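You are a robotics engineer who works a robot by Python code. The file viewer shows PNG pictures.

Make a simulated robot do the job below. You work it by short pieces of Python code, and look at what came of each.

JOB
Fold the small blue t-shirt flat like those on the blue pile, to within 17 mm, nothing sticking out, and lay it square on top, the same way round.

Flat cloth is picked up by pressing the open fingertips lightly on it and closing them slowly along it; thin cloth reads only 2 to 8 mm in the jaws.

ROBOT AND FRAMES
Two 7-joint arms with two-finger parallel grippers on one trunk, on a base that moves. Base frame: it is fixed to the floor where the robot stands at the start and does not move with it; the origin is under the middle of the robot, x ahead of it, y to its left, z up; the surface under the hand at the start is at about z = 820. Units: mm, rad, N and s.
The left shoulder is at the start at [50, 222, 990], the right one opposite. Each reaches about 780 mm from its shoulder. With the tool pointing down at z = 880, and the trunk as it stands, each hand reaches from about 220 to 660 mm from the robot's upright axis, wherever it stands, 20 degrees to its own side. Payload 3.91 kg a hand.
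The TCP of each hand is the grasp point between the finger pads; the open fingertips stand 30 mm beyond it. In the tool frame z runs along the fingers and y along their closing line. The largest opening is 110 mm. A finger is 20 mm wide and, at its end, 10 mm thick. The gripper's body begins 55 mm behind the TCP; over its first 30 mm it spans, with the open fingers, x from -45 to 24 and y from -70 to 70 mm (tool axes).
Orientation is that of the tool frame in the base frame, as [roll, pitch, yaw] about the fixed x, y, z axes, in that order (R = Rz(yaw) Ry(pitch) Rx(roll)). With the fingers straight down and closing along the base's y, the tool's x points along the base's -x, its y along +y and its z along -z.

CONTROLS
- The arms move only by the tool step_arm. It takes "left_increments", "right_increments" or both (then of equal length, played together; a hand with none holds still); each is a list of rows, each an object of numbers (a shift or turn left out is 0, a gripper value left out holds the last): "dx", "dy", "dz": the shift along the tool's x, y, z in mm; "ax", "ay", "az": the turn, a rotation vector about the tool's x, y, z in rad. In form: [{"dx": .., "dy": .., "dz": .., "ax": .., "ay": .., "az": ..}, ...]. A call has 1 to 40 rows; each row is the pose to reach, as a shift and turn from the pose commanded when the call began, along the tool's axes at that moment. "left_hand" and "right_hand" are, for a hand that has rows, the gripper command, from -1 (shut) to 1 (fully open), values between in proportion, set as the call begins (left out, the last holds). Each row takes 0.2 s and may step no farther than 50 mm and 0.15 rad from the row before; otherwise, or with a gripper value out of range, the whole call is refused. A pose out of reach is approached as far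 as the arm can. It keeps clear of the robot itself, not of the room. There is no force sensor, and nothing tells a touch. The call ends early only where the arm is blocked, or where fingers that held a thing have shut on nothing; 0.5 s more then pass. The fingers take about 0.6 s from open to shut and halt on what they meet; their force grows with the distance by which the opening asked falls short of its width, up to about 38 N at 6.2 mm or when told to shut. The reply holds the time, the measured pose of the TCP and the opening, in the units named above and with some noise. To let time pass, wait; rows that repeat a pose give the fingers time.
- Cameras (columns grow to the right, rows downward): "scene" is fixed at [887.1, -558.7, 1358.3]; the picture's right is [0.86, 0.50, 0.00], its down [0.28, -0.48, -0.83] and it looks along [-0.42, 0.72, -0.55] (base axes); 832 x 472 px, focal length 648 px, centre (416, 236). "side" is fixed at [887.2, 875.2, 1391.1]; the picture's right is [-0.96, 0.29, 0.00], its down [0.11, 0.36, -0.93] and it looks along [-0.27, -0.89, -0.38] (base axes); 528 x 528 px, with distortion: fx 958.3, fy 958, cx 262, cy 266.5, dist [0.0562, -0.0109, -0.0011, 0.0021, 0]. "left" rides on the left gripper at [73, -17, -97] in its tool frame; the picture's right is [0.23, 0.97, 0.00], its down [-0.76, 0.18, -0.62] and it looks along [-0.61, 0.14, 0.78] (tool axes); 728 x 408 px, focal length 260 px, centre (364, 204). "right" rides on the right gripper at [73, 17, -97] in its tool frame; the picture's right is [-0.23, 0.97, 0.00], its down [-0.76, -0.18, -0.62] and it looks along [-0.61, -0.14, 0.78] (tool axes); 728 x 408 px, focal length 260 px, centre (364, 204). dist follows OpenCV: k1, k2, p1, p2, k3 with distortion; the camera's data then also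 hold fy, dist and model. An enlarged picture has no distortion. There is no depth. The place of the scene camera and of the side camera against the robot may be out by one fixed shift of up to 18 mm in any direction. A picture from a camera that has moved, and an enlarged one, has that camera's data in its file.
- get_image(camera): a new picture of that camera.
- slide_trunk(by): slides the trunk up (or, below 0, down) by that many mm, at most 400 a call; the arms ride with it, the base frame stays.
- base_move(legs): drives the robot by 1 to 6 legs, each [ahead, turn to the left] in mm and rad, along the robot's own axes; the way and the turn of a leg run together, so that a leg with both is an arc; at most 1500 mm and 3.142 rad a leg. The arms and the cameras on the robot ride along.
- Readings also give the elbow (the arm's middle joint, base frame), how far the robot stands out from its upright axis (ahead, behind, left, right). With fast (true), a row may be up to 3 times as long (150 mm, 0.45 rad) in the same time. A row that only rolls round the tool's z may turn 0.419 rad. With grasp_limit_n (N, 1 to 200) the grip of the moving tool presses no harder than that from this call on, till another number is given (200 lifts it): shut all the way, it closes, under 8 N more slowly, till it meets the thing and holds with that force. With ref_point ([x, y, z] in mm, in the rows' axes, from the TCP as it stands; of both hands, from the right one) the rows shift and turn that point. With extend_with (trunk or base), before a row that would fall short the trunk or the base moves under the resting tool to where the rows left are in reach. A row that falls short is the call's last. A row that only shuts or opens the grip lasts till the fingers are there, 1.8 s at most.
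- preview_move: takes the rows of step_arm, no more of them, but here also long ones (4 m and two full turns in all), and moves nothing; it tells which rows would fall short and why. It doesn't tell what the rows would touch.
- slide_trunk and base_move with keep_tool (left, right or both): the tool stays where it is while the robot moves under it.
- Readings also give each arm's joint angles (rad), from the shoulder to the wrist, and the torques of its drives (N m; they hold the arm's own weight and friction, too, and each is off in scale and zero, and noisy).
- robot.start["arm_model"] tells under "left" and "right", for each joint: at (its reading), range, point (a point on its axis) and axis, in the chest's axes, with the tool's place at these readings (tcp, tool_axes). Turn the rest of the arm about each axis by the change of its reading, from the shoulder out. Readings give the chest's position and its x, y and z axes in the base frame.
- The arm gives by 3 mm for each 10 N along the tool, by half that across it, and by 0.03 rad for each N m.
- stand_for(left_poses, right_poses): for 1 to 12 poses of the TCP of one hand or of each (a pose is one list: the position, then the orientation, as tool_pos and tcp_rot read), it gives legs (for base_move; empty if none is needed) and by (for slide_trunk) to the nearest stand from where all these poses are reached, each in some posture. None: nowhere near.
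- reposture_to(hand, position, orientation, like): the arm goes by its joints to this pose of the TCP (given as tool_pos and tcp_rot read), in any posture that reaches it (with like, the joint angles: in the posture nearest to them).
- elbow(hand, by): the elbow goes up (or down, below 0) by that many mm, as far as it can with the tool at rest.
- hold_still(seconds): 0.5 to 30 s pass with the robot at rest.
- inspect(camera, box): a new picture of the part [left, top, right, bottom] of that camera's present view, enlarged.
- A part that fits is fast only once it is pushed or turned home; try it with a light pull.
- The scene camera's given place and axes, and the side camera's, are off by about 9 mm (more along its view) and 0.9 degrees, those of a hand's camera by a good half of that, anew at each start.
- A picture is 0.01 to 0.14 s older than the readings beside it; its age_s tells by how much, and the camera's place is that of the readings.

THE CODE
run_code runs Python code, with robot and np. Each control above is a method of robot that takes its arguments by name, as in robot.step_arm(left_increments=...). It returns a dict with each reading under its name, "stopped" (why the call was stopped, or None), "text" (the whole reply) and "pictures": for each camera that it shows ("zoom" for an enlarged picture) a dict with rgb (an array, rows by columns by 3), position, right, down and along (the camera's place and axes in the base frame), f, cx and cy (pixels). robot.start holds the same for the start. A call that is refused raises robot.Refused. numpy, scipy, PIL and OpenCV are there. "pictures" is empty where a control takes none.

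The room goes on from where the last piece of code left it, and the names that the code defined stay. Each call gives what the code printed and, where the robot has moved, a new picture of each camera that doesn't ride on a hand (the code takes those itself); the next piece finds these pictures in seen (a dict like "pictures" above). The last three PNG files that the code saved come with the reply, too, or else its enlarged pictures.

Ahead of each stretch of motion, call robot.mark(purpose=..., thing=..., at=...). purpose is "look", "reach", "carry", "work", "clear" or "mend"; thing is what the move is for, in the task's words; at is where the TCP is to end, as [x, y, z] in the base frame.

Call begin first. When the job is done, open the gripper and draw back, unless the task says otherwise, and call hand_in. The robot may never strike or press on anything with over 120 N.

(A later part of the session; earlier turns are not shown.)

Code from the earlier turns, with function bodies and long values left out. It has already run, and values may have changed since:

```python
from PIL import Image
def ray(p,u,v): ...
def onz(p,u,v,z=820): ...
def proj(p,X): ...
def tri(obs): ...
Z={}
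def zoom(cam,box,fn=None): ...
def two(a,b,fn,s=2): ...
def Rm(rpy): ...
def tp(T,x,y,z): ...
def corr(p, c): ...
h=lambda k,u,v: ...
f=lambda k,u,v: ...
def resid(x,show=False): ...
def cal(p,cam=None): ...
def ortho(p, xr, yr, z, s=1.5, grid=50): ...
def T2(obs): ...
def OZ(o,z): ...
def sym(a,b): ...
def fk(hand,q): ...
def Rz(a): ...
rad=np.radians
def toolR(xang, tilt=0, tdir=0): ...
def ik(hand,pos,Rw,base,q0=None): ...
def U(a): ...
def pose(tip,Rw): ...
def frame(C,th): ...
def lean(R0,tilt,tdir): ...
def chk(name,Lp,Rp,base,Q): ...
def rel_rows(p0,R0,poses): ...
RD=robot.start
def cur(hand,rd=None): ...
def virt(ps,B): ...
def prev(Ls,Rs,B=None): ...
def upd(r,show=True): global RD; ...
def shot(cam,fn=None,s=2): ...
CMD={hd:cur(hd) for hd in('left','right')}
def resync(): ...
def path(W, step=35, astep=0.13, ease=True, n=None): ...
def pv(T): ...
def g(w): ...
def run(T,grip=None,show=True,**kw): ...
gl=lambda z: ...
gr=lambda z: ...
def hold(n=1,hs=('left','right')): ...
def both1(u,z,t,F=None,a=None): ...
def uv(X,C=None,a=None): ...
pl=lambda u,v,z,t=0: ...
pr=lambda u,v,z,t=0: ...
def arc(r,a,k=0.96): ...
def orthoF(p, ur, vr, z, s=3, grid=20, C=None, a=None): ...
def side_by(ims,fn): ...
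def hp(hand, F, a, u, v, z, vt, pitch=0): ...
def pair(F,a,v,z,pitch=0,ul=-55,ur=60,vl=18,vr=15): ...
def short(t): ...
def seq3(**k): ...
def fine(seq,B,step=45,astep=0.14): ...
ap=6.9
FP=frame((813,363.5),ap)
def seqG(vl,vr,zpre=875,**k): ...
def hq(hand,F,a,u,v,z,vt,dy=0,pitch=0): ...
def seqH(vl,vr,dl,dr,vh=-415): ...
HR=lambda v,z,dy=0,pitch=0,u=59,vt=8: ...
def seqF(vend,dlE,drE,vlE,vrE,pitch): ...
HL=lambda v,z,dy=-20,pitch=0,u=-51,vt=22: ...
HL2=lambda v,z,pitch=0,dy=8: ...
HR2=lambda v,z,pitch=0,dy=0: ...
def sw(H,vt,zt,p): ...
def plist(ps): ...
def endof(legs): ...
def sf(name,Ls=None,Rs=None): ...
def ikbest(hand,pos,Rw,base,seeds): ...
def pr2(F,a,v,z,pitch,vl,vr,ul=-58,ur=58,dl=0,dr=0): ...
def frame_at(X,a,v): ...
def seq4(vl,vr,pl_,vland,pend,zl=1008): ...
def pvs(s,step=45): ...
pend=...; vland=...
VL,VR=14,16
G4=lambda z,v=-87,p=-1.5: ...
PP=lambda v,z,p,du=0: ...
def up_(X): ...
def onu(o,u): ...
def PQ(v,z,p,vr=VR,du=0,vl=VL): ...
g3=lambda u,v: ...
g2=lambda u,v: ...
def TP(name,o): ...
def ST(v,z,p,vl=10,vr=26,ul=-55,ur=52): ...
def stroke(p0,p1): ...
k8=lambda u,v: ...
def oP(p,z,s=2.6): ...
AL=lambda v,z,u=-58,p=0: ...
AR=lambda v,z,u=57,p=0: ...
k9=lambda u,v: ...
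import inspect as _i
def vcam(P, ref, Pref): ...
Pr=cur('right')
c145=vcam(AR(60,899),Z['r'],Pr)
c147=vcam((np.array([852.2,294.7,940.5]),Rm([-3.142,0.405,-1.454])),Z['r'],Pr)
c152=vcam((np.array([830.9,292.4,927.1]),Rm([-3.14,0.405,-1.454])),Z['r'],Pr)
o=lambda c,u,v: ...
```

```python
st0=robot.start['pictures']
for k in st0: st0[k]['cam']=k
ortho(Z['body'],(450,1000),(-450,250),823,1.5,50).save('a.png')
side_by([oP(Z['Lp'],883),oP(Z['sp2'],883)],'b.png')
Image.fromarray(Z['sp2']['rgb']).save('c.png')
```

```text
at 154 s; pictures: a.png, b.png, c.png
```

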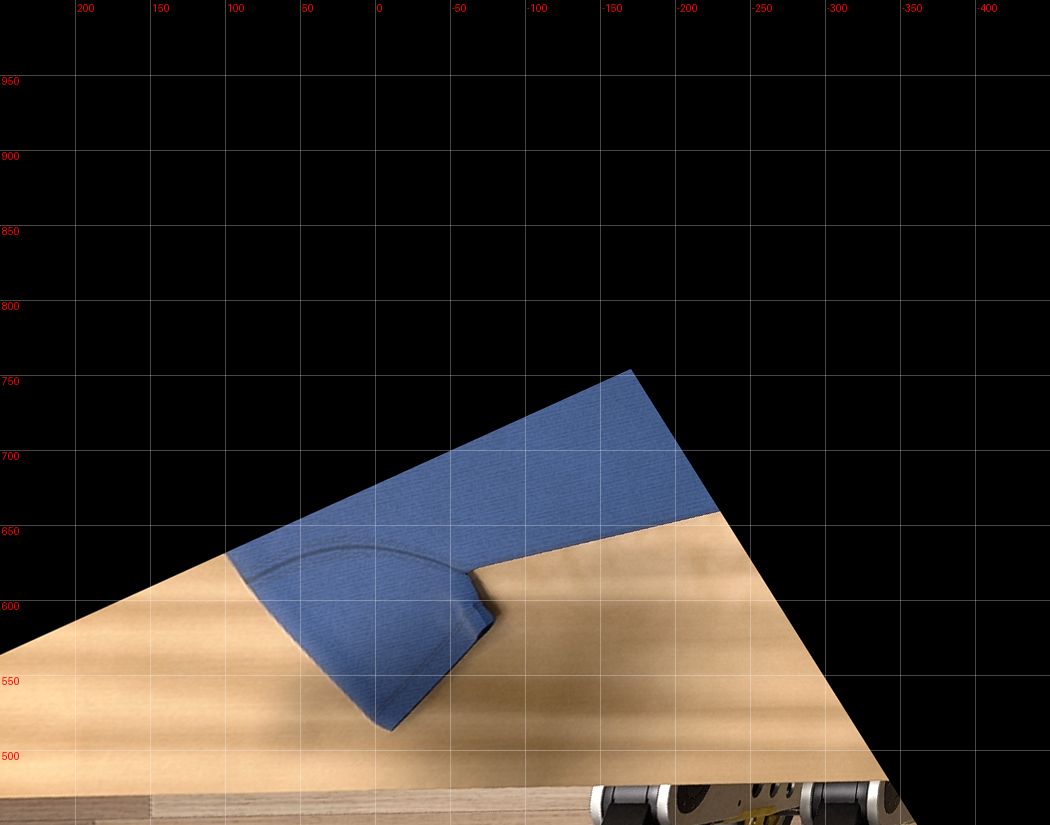

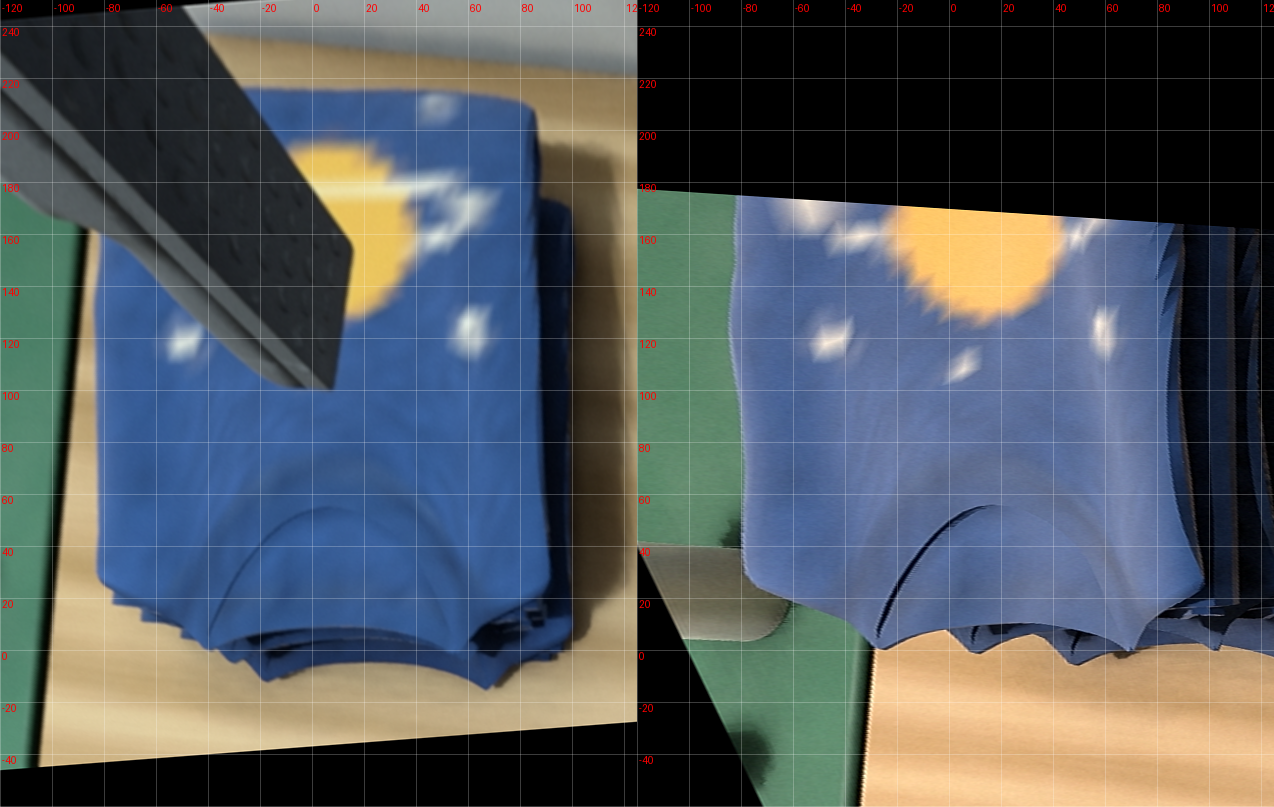

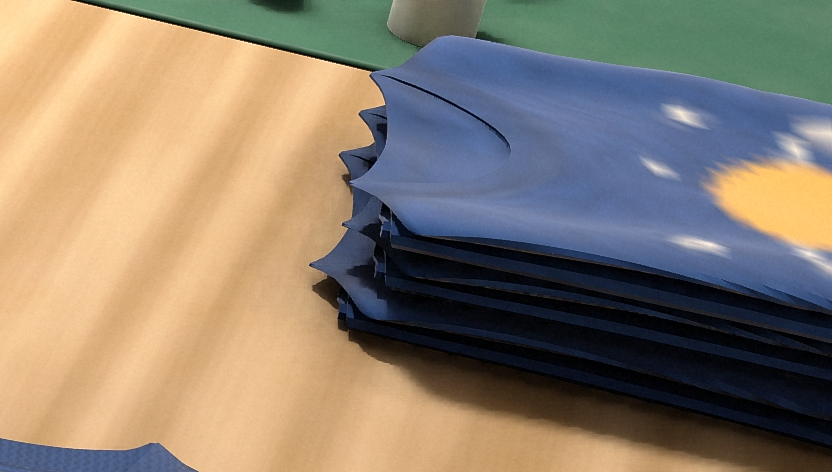

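```python
print(vland,pend,VL,VR)
def LF(v,z,p,w,vl=14,vr=24,ul=-56,ur=54,dvr=0,dzr=0):
    # pair of poses given by the LOWER finger's inner tip edge (leading corner at v), opening w
    c,s=np.cos(rad(p)),np.sin(rad(p)); out=[]
    for hd,u,vt,dv,dz in(('left',ul,vl,0,0),('right',ur,vr,dvr,dzr)):
        ld=10*np.sin(rad(vt))
        out.append(hq(hd,FP,ap,u,v+dv+w/2*c-ld*s,z+dz+w/2*s+ld*c,vt,0,p))
    return out
def W2(lst): return {'left':[a for a,b in lst],'right':[b for a,b in lst]}
for p in(60,68,75):
  for vr in(12,18,24,30):
    T=path(W2([LF(-72,900,(p+40)/2+5,47,vr=vr),LF(-55,876,p,47,vr=vr),LF(0,876,p,47,vr=vr),LF(3,896,p,47,vr=vr),LF(25,898,p,47,vr=vr)]),step=25,astep=0.12)
    print(p,vr,len(T['left']),short(pv(T)))
```

```text
210 25 14 16
60 12 10 right : row 4, 5, 6, 7, 8 (row 4: joint 5, 7 at its end ; short by 13.0 mm and 0.052 rad
60 18 9 right : row 4, 5, 6 (row 4: joint 5, 7 at its end ; short by 27.0 mm and 0.087 rad
60 24 9 right : row 4, 5, 6 (row 4: joint 5, 7 at its end ; short by 24.0 mm and 0.07 rad
60 30 9 right : row 4, 5 (row 4: joint 5, 7 at its end ; short by 16.0 mm and 0.052 rad
68 12 10 right : row 4, 5, 6, 7, 8, 9, 10 (row 4: joint 5, 7 at its end ; short by 16.0 mm and 0.105 rad
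68 18 10 right : row 4, 5, 6, 7, 8, 9, 10 (row 4: joint 5, 7 at its end ; short by 19.0 mm and 0.105 rad
68 24 10 right : row 4, 5, 6, 7, 8, 9, 10 (row 4: joint 5, 7 at its end ; short by 16.0 mm and 0.087 rad
68 30 10 right : row 4, 5, 6, 7, 8, 9, 10 (row 4: joint 5, 7 at its end ; short by 11.0 mm and 0.07 rad
75 12 11 right : row 4, 5, 6, 7, 8, 9, 10, 11 (row 4: joint 5, 7 at its end ; short by 13.0 mm and 0.105 rad
75 18 11 right : row 4, 5, 6, 7, 8, 9, 10, 11 (row 4: joint 5, 7 at its end ; short by 13.0 mm and 0.105 rad
75 24 11 right : row 4, 5, 6, 7, 8, 9, 10, 11 (row 4: joint 5, 7 at its end ; short by 11.0 mm and 0.087 rad
75 30 11 right : row 4, 5, 6, 7, 8, 9, 10, 11 (row 4: joint 5, 7 at its end ; short by 8.0 mm and 0.07 rad
at 154 s; pictures: scene, side
```

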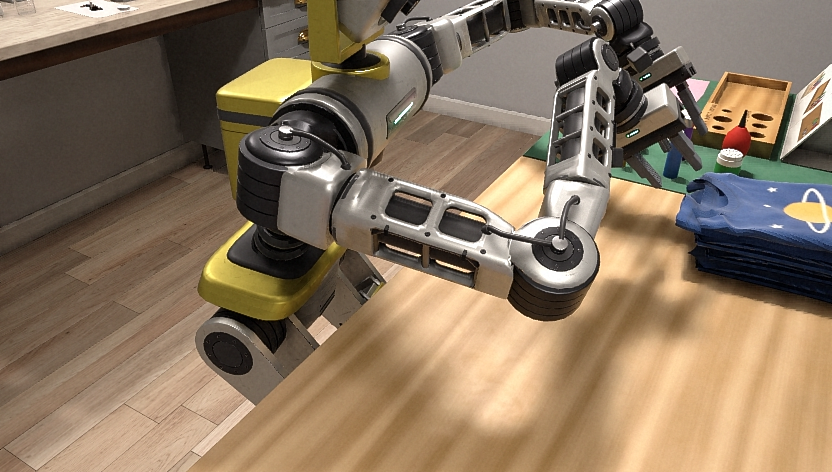

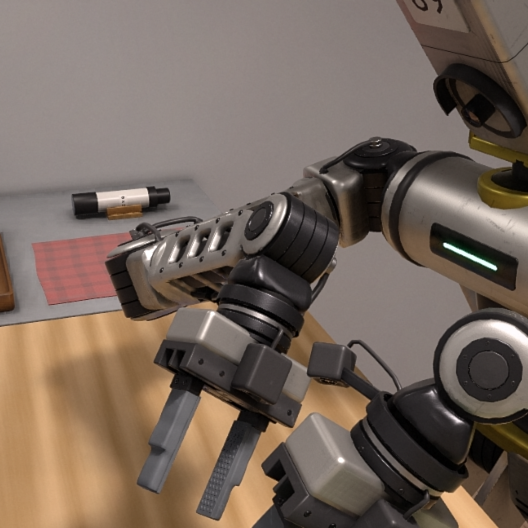

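```python
print([j['range'] for j in robot.start['arm_model']['right']['joints']] if 'joints' in robot.start['arm_model']['right'] else robot.start['arm_model']['right'])
for p in(45,52,60,68):
  for vr in(24,32,40,48):
    T=path(W2([LF(-60,905,(p+40)/2,47,vr=vr),LF(-45,876,p,47,vr=vr),LF(0,876,p,47,vr=vr),LF(3,896,p,47,vr=vr),LF(25,898,p,47,vr=vr)]),step=25,astep=0.12)
    print(p,vr,len(T['left']),short(pv(T)))
T=path(W2([LF(-72,900,55,47),LF(-55,876,65,47)]),step=25,astep=0.12); print(pv(T))
```

```text
{'at': [2.57593, 0.33196, -2.33106, 1.00444, -0.64717, 1.85808, -2.70718], 'range': [[-1.15192, 2.96706], [-0.40143, 2.56563], [-2.56563, 2.56563], [0.03491, 2.51327], [-2.86234, 2.86234], [-2.00713, 2.00713], [-3.00197, 3.00197]], 'point': [[50.0, -157.8, 0.0], [50.0, -222.2, 0.0], [95.2, -251.3, 71.3], [215.0, -305.5, 234.1], [296.1, -281.2, 275.7], [466.4, -202.3, 331.4], [466.5, -202.2, 276.4]], 'axis': [[0.0, -1.0, 0.0], [0.8442, 0.0, -0.536], [0.5068, -0.3259, 0.7981], [-0.4913, 0.6515, 0.578], [0.8697, 0.4032, 0.2848], [-0.4206, 0.9072, 0.0001], [0.0014, 0.0008, -1.0]], 'slides': [False, False, False, False, False, False, False], 'tcp': [466.7, -202.1, 141.4], 'tool_axes': [[-1.0, 0.0003, -0.0014], [0.0003, 1.0, 0.0008], [0.0014, 0.0008, -1.0]]}
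45 24 8 every row is in reach
45 32 8 every row is in reach
45 40 9 every row is in reach
45 48 10 every row is in reach
52 24 8 every row is in reach
52 32 8 every row is in reach
52 40 9 every row is in reach
52 48 11 every row is in reach
60 24 9 right : row 4, 5, 6 (row 4: joint 5, 7 at its end ; short by 10.0 mm and 0.07 rad
60 32 9 right : row 4, 5 (row 4: joint 5, 7 at its end ; short by 5.0 mm and 0.017 rad
60 40 10 every row is in reach
60 48 11 every row is in reach
68 24 10 right : row 4, 5, 6, 7, 8, 9, 10 (row 4: joint 5, 7 at its end ; short by 11.0 mm and 0.07 rad
68 32 10 right : row 4, 5, 6, 7, 8, 9, 10 (row 4: joint 5, 7 at its end ; short by 4.0 mm and 0.017 rad
68 40 11 right : row 6, 7, 8, 9, 10, 11 (row 6: joint 5, 7 at its end ; short by 16.0 mm and 0.122 rad
68 48 12 right : row 7, 8, 9 (row 7: joint 5 at its end ; short by 12.0 mm and 0.087 rad
right hand would fall short: row 4, 5, 6 (row 4: joint 5, 7 at its end (1 is at the shoulder); short by 8.0 mm and 0.052 rad; another posture of the arm reaches the last pose; with extend_with the robot looks for a place from which the rows are in reach)
at 154 s; pictures: scene, side
```

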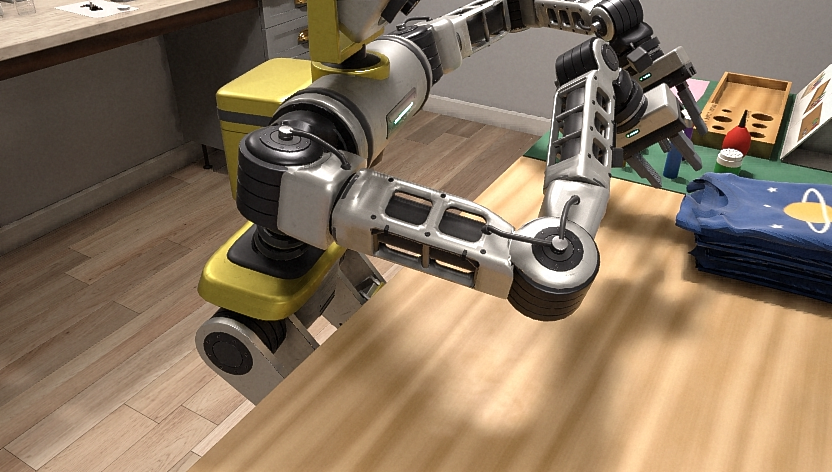

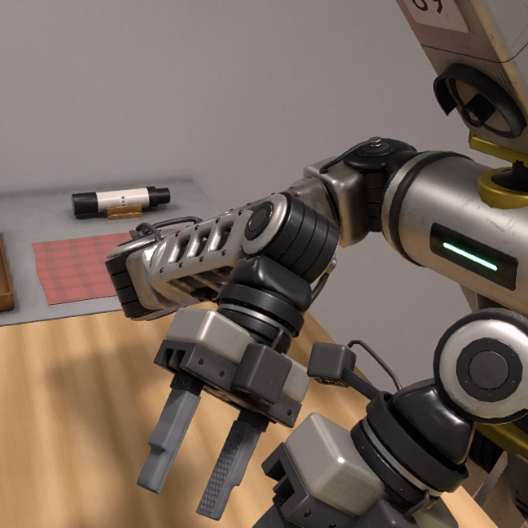

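```python
Bn=(335.4,82,13.6,1040)
qR=np.array(RD['right_joint angles']); qL=np.array(RD['left_joint angles'])
for p in(40,45,52):
  for vr in(24,32):
    for v in(-45,0):
        Lp,Rp=LF(v,876,p,47,vr=vr)
        q,e,pts=ik('right',*Rp,Bn,qR); ql,el,pl2=ik('left',*Lp,Bn,qL)
        print(p,vr,v,'R',round(e,1),q,'elb',np.round(pts[3]),'wr',np.round(pts[5]),'| L',round(el,1),'elb',np.round(pl2[3]))
```

```text
40 24 -45 R 0.0 [ 1.26  0.11 -1.23  1.77 -2.52  1.49  3.  ] elb [717. -67. 954.] wr [ 673.  202. 1048.] | L 0.0 elb [ 389.  602. 1058.]
40 24 0 R 0.0 [ 1.27  0.11 -1.2   1.62 -2.48  1.39  2.89] elb [718. -67. 959.] wr [ 717.  207. 1048.] | L 0.0 elb [ 425.  592. 1059.]
40 32 -45 R 0.0 [ 1.19  0.19 -1.19  1.83 -2.51  1.35  2.94] elb [715. -93. 938.] wr [ 684.  176. 1038.] | L 0.0 elb [ 389.  602. 1058.]
40 32 0 R 0.0 [ 1.21  0.18 -1.16  1.68 -2.45  1.25  2.83] elb [717. -91. 943.] wr [ 729.  181. 1038.] | L 0.0 elb [ 425.  592. 1059.]
45 24 -45 R 0.0 [ 1.22  0.1  -1.25  1.82 -2.63  1.51  3.  ] elb [714. -67. 945.] wr [ 658.  200. 1038.] | L 0.0 elb [ 376.  604. 1053.]
45 24 0 R 0.0 [ 1.27  0.12 -1.25  1.67 -2.58  1.38  2.93] elb [718. -71. 958.] wr [ 703.  206. 1038.] | L 0.0 elb [ 413.  596. 1055.]
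45 32 -45 R 0.0 [ 1.19  0.2  -1.24  1.88 -2.6   1.34  2.97] elb [715. -96. 937.] wr [ 671.  174. 1028.] | L 0.0 elb [ 376.  604. 1053.]
45 32 0 R 0.0 [ 1.21  0.2  -1.2   1.73 -2.55  1.23  2.87] elb [717. -96. 942.] wr [ 715.  180. 1028.] | L 0.0 elb [ 413.  596. 1055.]
52 24 -45 R 0.0 [ 1.18  0.1  -1.28  1.87 -2.79  1.52  3.  ] elb [709. -68. 932.] wr [ 640.  198. 1021.] | L 0.0 elb [ 360.  607. 1045.]
52 24 0 R 0.0 [ 1.26  0.14 -1.32  1.73 -2.71  1.36  2.99] elb [718. -76. 955.] wr [ 684.  203. 1021.] | L 0.0 elb [ 398.  601. 1046.]
52 32 -45 R 0.0 [ 1.18  0.21 -1.29  1.93 -2.75  1.33  3.  ] elb [714. -98. 933.] wr [ 653.  172. 1013.] | L 0.0 elb [ 360.  607. 1045.]
52 32 0 R 0.0 [ 1.2   0.22 -1.27  1.78 -2.7   1.21  2.92] elb [ 716. -101.  940.] wr [ 698.  178. 1013.] | L 0.0 elb [ 398.  601. 1046.]
at 154 s; pictures: none, as the robot has not moved
```

```python
for px in [(397,348),(420,285),(442,215),(455,160),(485,85),(515,15),(355,362)]:
    print(px,[up_(OZ(f('l3',*px),z)) for z in(886,892)])
print('peak below',[up_(OZ(f('l3',437,272),z)) for z in(835,856,877)])
for px in [(443,102),(441,200),(446,270),(450,320)]:
    print(px,[up_(OZ(f('r3',*px),z)) for z in(886,892)])
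L_,R_=LF(-52,880,45,62,vl=12,vr=24,ul=-56,ur=52)
T=path(W2([LF(-62,915,43,62,vl=12,vr=24,ul=-58,ur=56),(L_,R_)]),step=25,astep=0.12)
print(len(T['left']),short(pv(T)))
print(up_(CMD['left'][0]+30*CMD['left'][1][:,2]))
```

```text
(397, 348) [array([-71.8, -22.9, 886. ]), array([-69.9, -26. , 892. ])]
(420, 285) [array([-49.9, -24.5, 886. ]), array([-48.8, -27.6, 892. ])]
(442, 215) [array([-28.5, -25. , 886. ]), array([-28.2, -28. , 892. ])]
(455, 160) [array([-13.5, -24. , 886. ]), array([-13.7, -27.1, 892. ])]
(485, 85) [array([  5.8, -26.4, 886. ]), array([  4.9, -29.4, 892. ])]
(515, 15) [array([ 21.9, -28.9, 886. ]), array([ 20.5, -31.8, 892. ])]
(355, 362) [array([-82.5,  -8.2, 886. ]), array([-80.4, -11.9, 892. ])]
peak below [array([-52. ,  -4.2, 835. ]), array([-48.9, -14.4, 856. ]), array([-45.8, -24.6, 877. ])]
(443, 102) [array([ 75.1, -31.8, 886. ]), array([ 80.2, -35.8, 892. ])]
(441, 200) [array([ 35.6, -27.2, 886. ]), array([ 42.7, -31.5, 892. ])]
(446, 270) [array([ -3.7, -25.8, 886. ]), array([  5.3, -30.1, 892. ])]
(450, 320) [array([-41.2, -24.6, 886. ]), array([-30.5, -29. , 892. ])]
4 every row is in reach
[-62. -45. 955.]
at 154 s; pictures: scene, side
```

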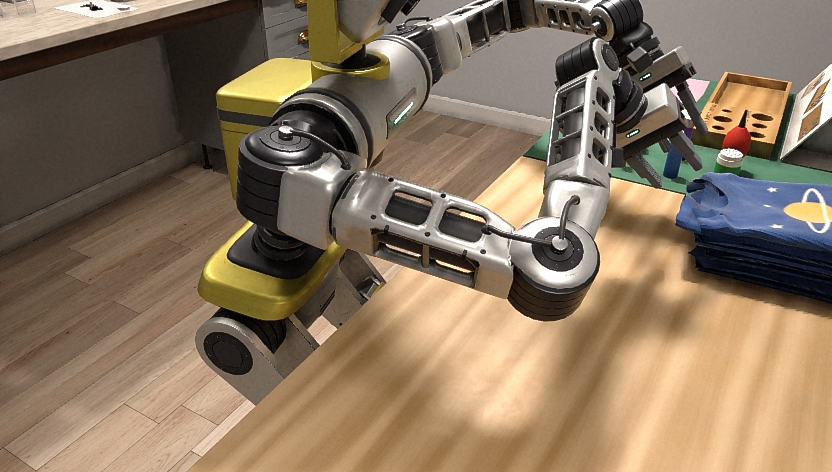

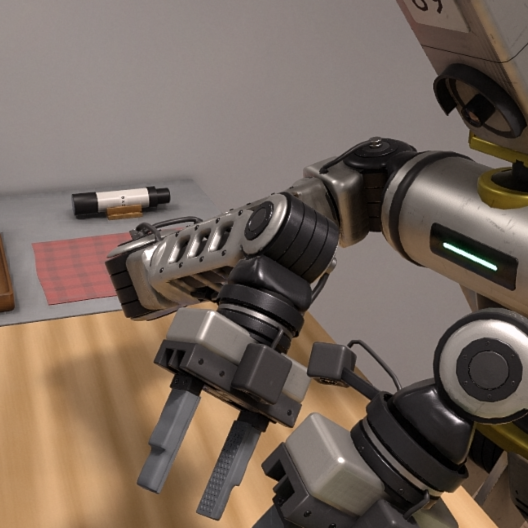

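```python
KW=dict(vl=12,vr=24,ul=-58,ur=54)
s=[LF(-60,908,44,62,**KW),LF(-38,875,48,62,**KW)]
T=path(W2(s),step=22,astep=0.12)
print(len(T['left']),short(pv(T)))
robot.mark(purpose='reach',thing='small blue t-shirt: near end of the folded packet',at=[float(x) for x in s[-1][0][0]])
r=run(T,grip={'left':62,'right':62})
Z['s']=zoom('scene',[665,160,775,260],'a.png')
Z['l']=shot('left','b.png',2)
Z['r']=shot('right','c.png',2)
```

```text
5 every row is in reach
stopped None t 155.5 base [331.3, 83.4, 0.236] chest [335.4, 81.9, 1040.8]
  left [765.1, 421.9, 918.6] [-2.299, -0.141, -1.606] w 61.6 elb [383.0, 603.0, 1052.0] q [1.688, 1.222, -1.695, 2.115, -2.053, 0.817, -0.679]
  right [780.7, 292.6, 919.1] [-2.264, 0.274, -1.133] w 62.0 elb [716.0, -70.0, 951.0] q [1.246, 0.117, -1.272, 1.806, -2.66, 1.477, 3.002]
  err left [ 0.13 -0.49 -0.46] [-1.21  6.13  0.18] tq [8.1, -1.47, 4.97, -0.79, 0.01, -0.38, 0.03]
  err right [ 0.1  -0.29  0.  ] [-3.47  3.54 -0.84] tq [12.29, -1.05, 6.71, 1.94, -0.6, -0.21, -0.06]
at 155 s; pictures: scene, side, a.png, b.png, c.png
```

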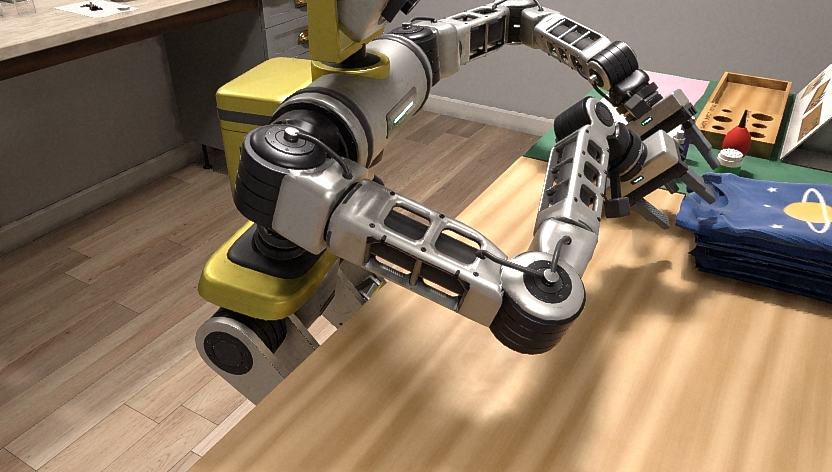

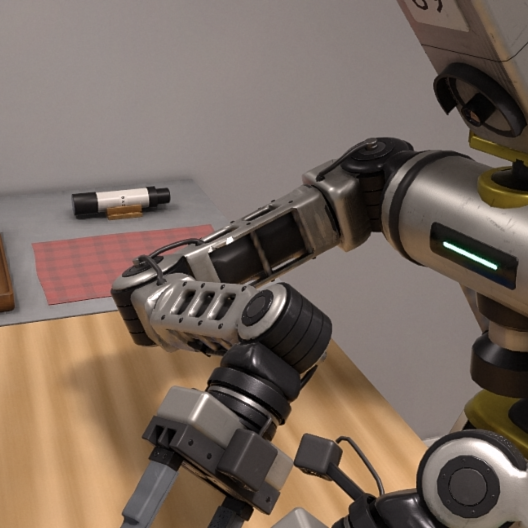

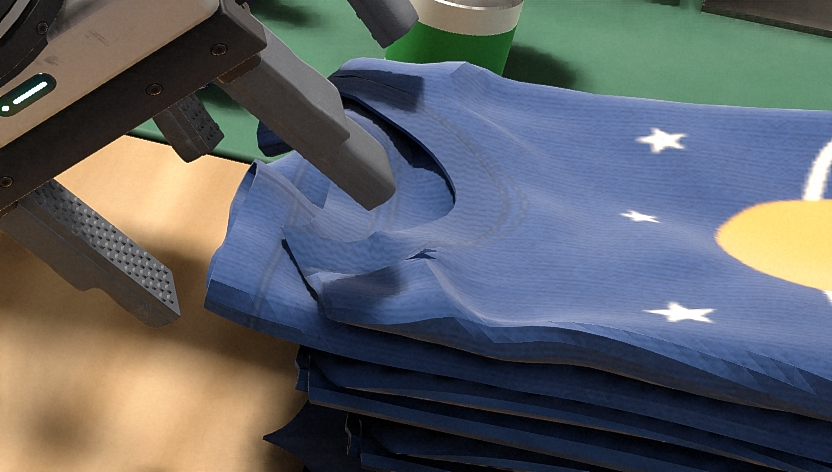

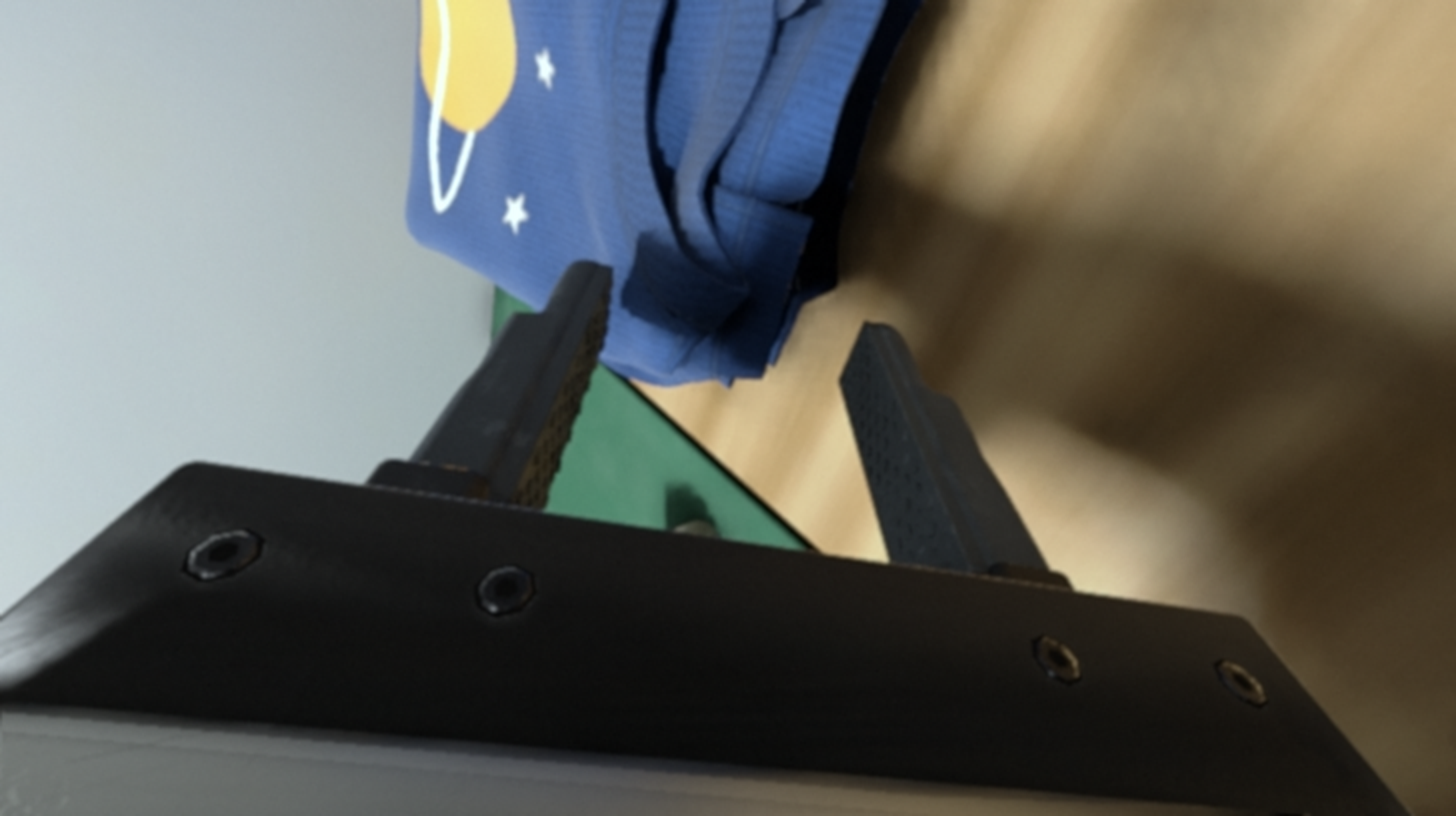

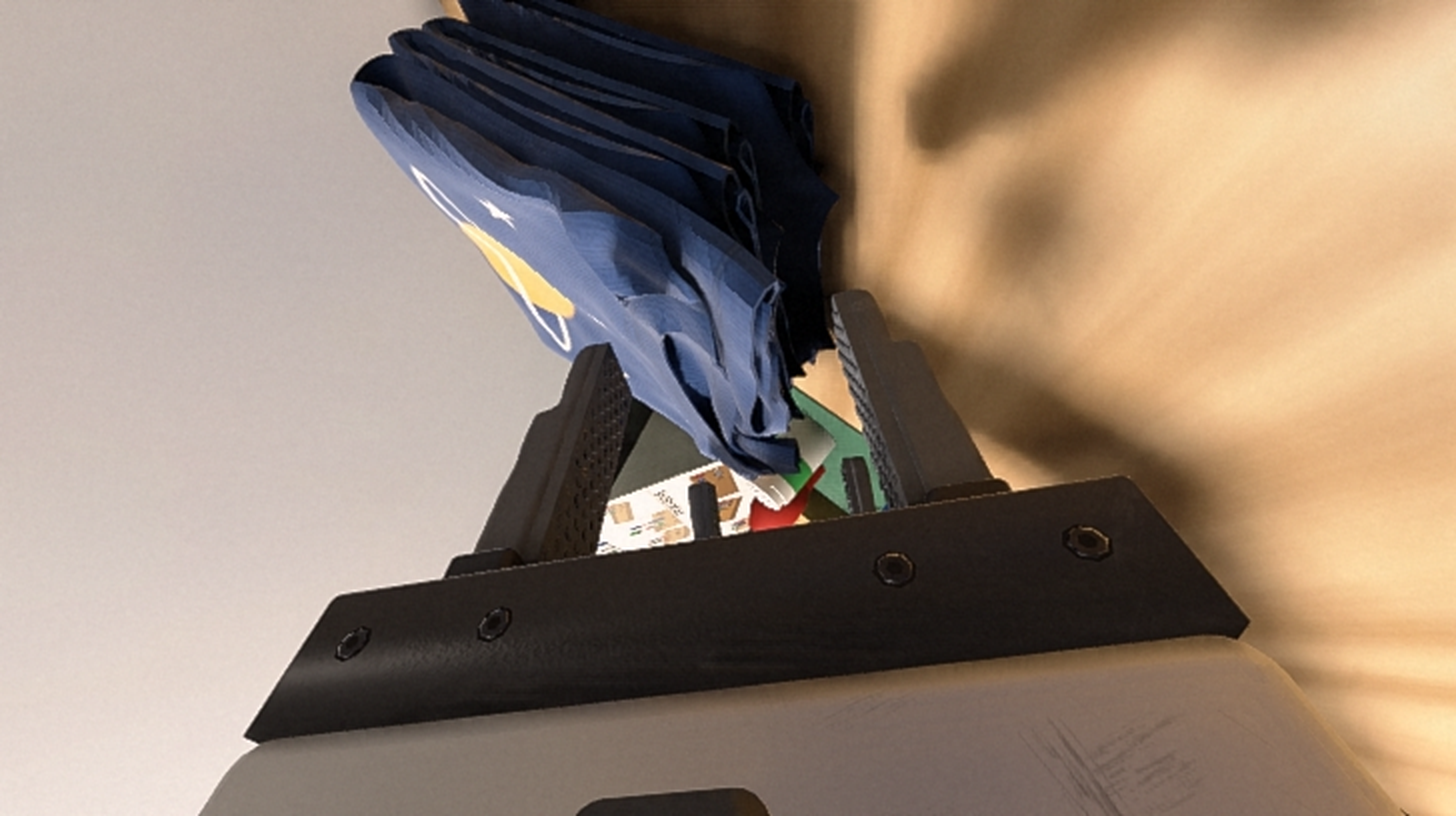

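```python
def bright(p,fn,g=0.55):
    a=(255*(p['rgb']/255.)**g).astype(np.uint8); Image.fromarray(a).resize((a.shape[1]*2,a.shape[0]*2),Image.LANCZOS).save(fn)
Z['s4']=zoom('scene',[670,215,750,285]); bright(Z['s4'],'a.png')
Z['r4']=zoom('right',[310,25,450,190]); bright(Z['r4'],'b.png')
Z['l4']=zoom('left',[330,40,470,200]); bright(Z['l4'],'c.png')
```

```text
at 155 s; pictures: a.png, b.png, c.png
```

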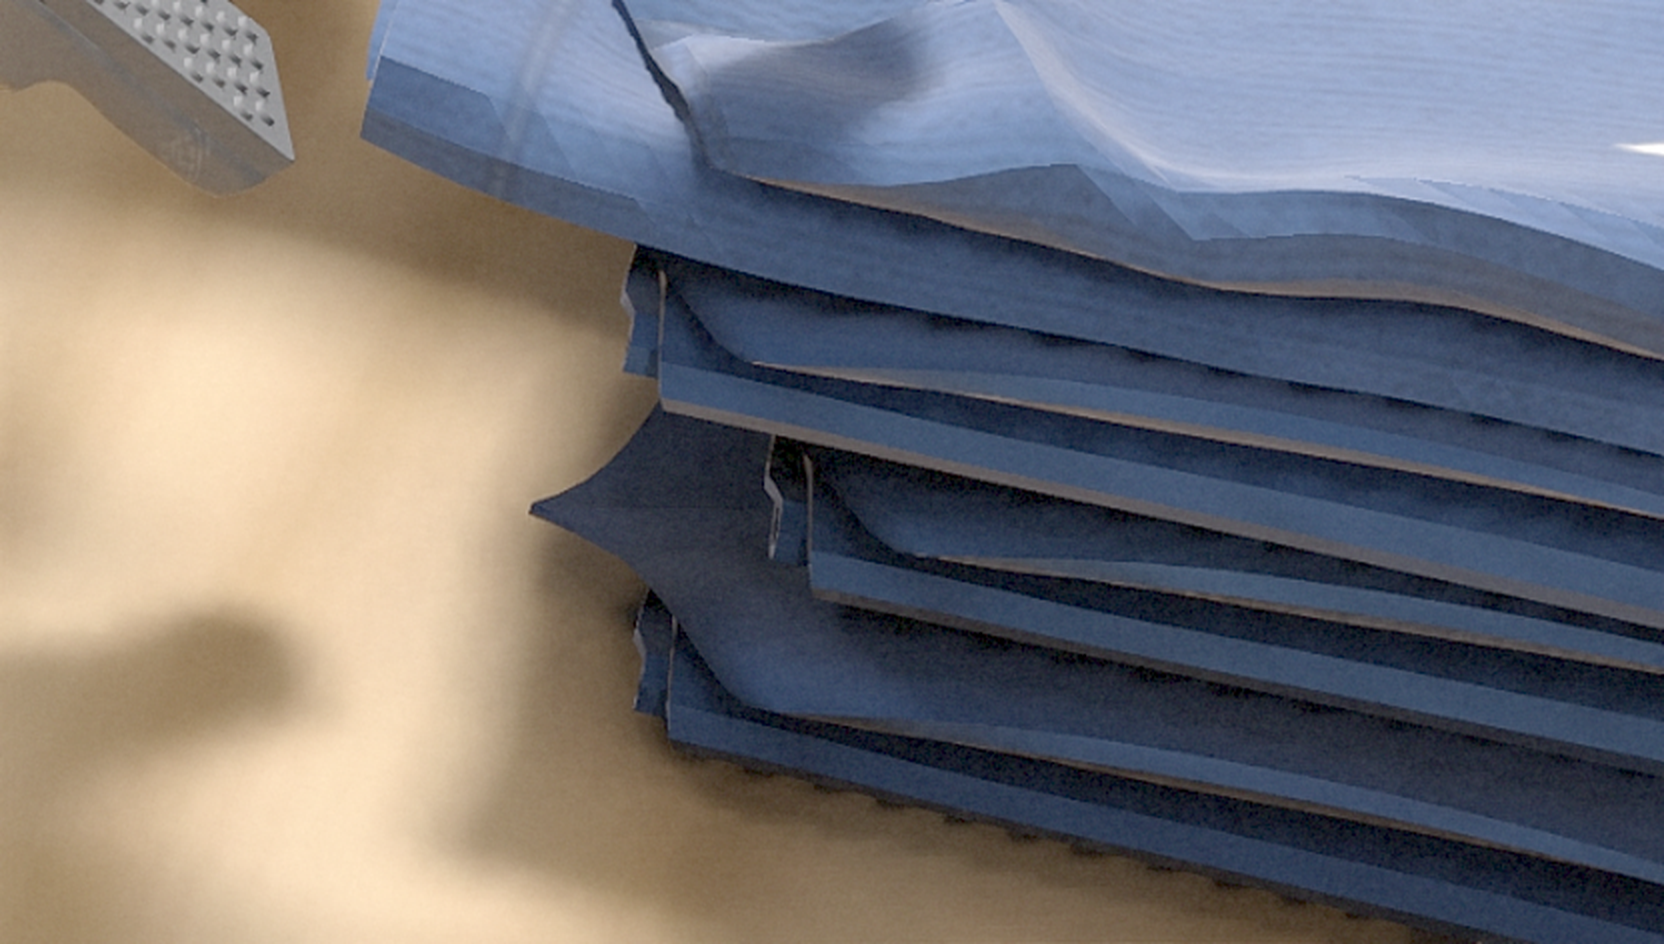

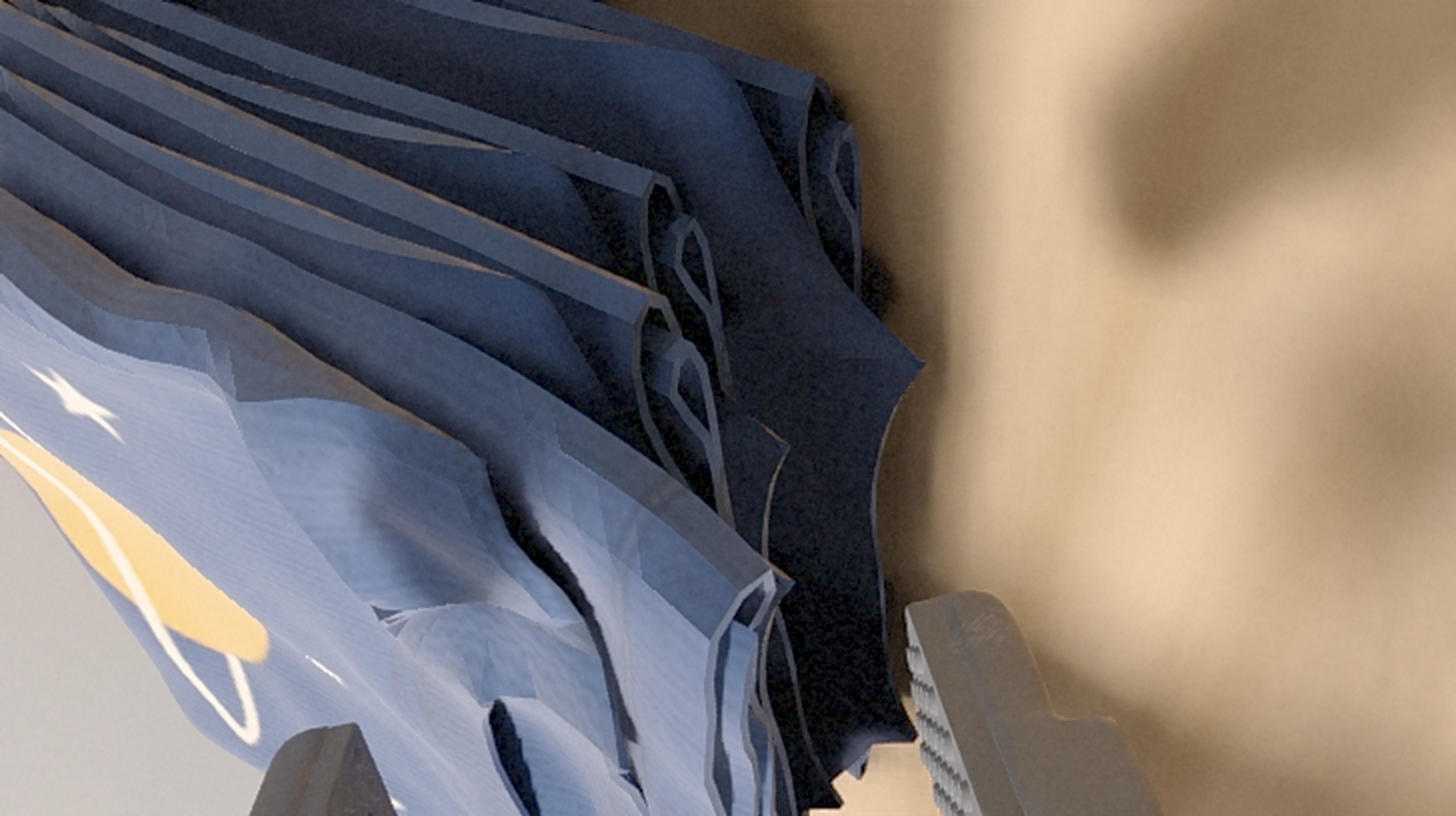

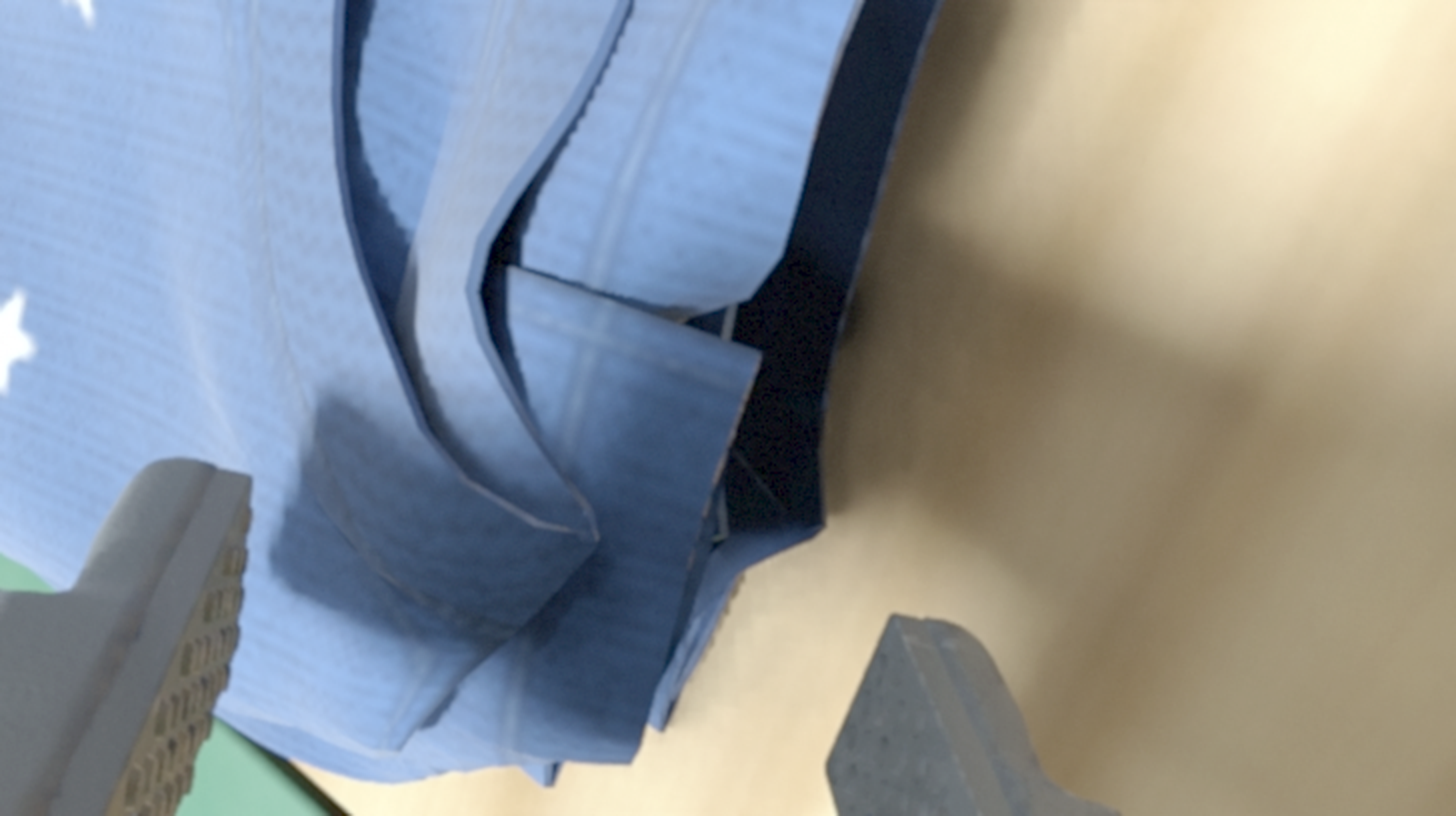

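```python
TP('top hem corner',[h('s4',662,402),h('r4',648,293)])
TP('mid hem corner',[h('s4',813,592),h('r4',654,172)])
TP('bot hem corner',[h('s4',669,737),h('r4',817,75)])
TP('bot peak',[h('s4',530,511),h('r4',925,364)])
TP('packet hemR',[h('s4',361,134),h('r4',772,572)])
TP('finger corner',[h('s4',295,158),h('r4',906,607)])
TP('hemL corner',[f('l3',397,348),h('l4',633,763),h('r',797,472)])
TP('hemL inner',[f('l3',442,215),h('l4',761,353)])
TP('peakL',[f('l3',390,270),h('l4',598,540),f('s3',288,97)])
print('mid peak',up_(OZ(h('r4',788,447),856)),'top peak',up_(OZ(h('r4',795,583),877)))
# original top corner from the bare pile
Image.fromarray(Z['sp2']['rgb'][180:350,290:460]).resize((1020,1020),Image.LANCZOS).point(lambda x:int(255*(x/255)**0.55)).save('a.png')
```

```text
top hem corner [ 79.7   2.4 865.3] [array([ 0. , -0.1]), array([ 0. , -0.1])]
mid hem corner [ 74.4  22.  843.8] [array([ 0.4, -0.6]), array([ 0.4, -0.5])]
bot hem corner [ 76.6  12.3 823.2] [array([-0.6,  0.6]), array([-0.6,  0.6])]
bot peak [ 41.7  -5.6 826.1] [array([-0.2,  0.3]), array([-0.2,  0.2])]
packet hemR [ 76.4 -32.7 886.8] [array([-0.3,  0.8]), array([-0.5,  0.8])]
finger corner [ 60.4 -38.3 873.5] [array([-0.3,  0.9]), array([-0.6,  0.8])]
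hemL corner [-70.4 -24.9 889.5] [array([ 0.7, -0.9]), array([-2. ,  1.1]), array([ 0.2, -0.1])]
hemL inner [-28.  -26.1 888.4] [array([ 0.2, -1.5]), array([-0.4,  2.4])]
peakL [-46.  -22.8 902.3] [array([2.7, 1.2]), array([-4.7, -1.5]), array([0. , 0.5])]
mid peak [ 52.7  -6.5 856. ] top peak [ 60.  -25.6 877. ]
at 155 s; pictures: a.png
```

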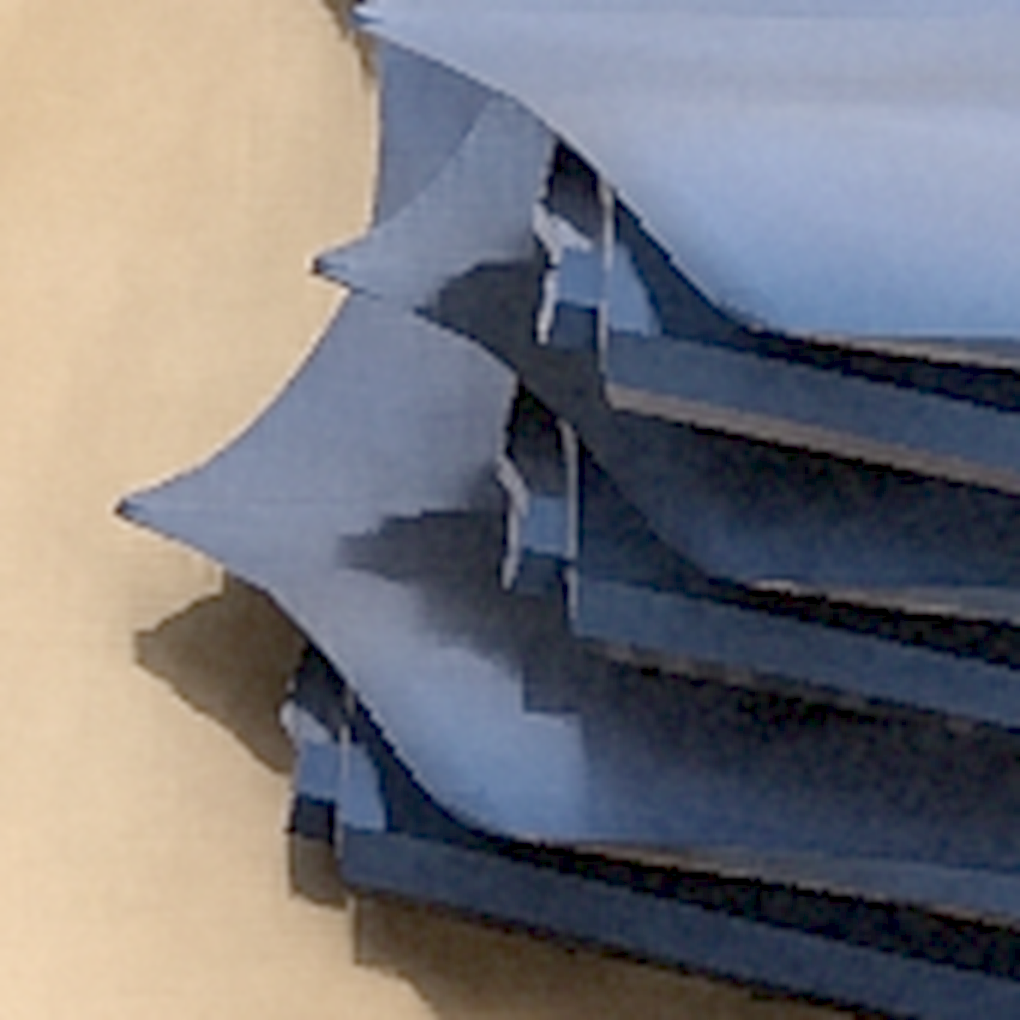

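```python
print('orig',up_(OZ(f('sp2',290+607/6,180+400/6),865.3)))
s=[LF(-22,874,48,62,**KW),LF(-3,874,48,62,**KW)]
T=path(W2(s),step=6,astep=0.12)
print(len(T['left']),short(pv(T)))
robot.mark(purpose='mend',thing='top shirt of the blue pile: nudge it back square',at=[float(x) for x in s[-1][0][0]])
r=run(T)
Z['s4']=zoom('scene',[670,190,770,285]); bright(Z['s4'],'a.png',0.7)
Z['r4']=zoom('right',[280,60,450,250]); bright(Z['r4'],'b.png',0.7)
Z['l4']=zoom('left',[290,60,470,230]); bright(Z['l4'],'c.png',0.7)
```

```text
orig [ 80.3  19.9 865.3]
8 every row is in reach
stopped None t 157.5 base [331.3, 83.4, 0.236] chest [335.3, 81.9, 1040.8]
  left [799.5, 426.5, 918.3] [-2.299, -0.14, -1.606] w 61.6 elb [411.0, 597.0, 1053.0] q [1.672, 1.126, -1.682, 1.976, -2.012, 0.794, -0.733]
  right [814.9, 296.9, 918.6] [-2.265, 0.274, -1.134] w 62.4 elb [718.0, -71.0, 954.0] q [1.255, 0.12, -1.248, 1.693, -2.634, 1.386, 2.927]
  err left [-0.21 -0.1   0.24] [-0.21  6.09  0.18] tq [8.89, -1.92, 4.76, -0.75, -0.05, -0.39, 0.1]
  err right [-0.45 -0.2   0.5 ] [-3.88  4.41 -1.57] tq [13.05, -1.65, 7.11, 1.54, -0.65, -0.47, -0.11]
at 158 s; pictures: scene, side, a.png, b.png, c.png
```

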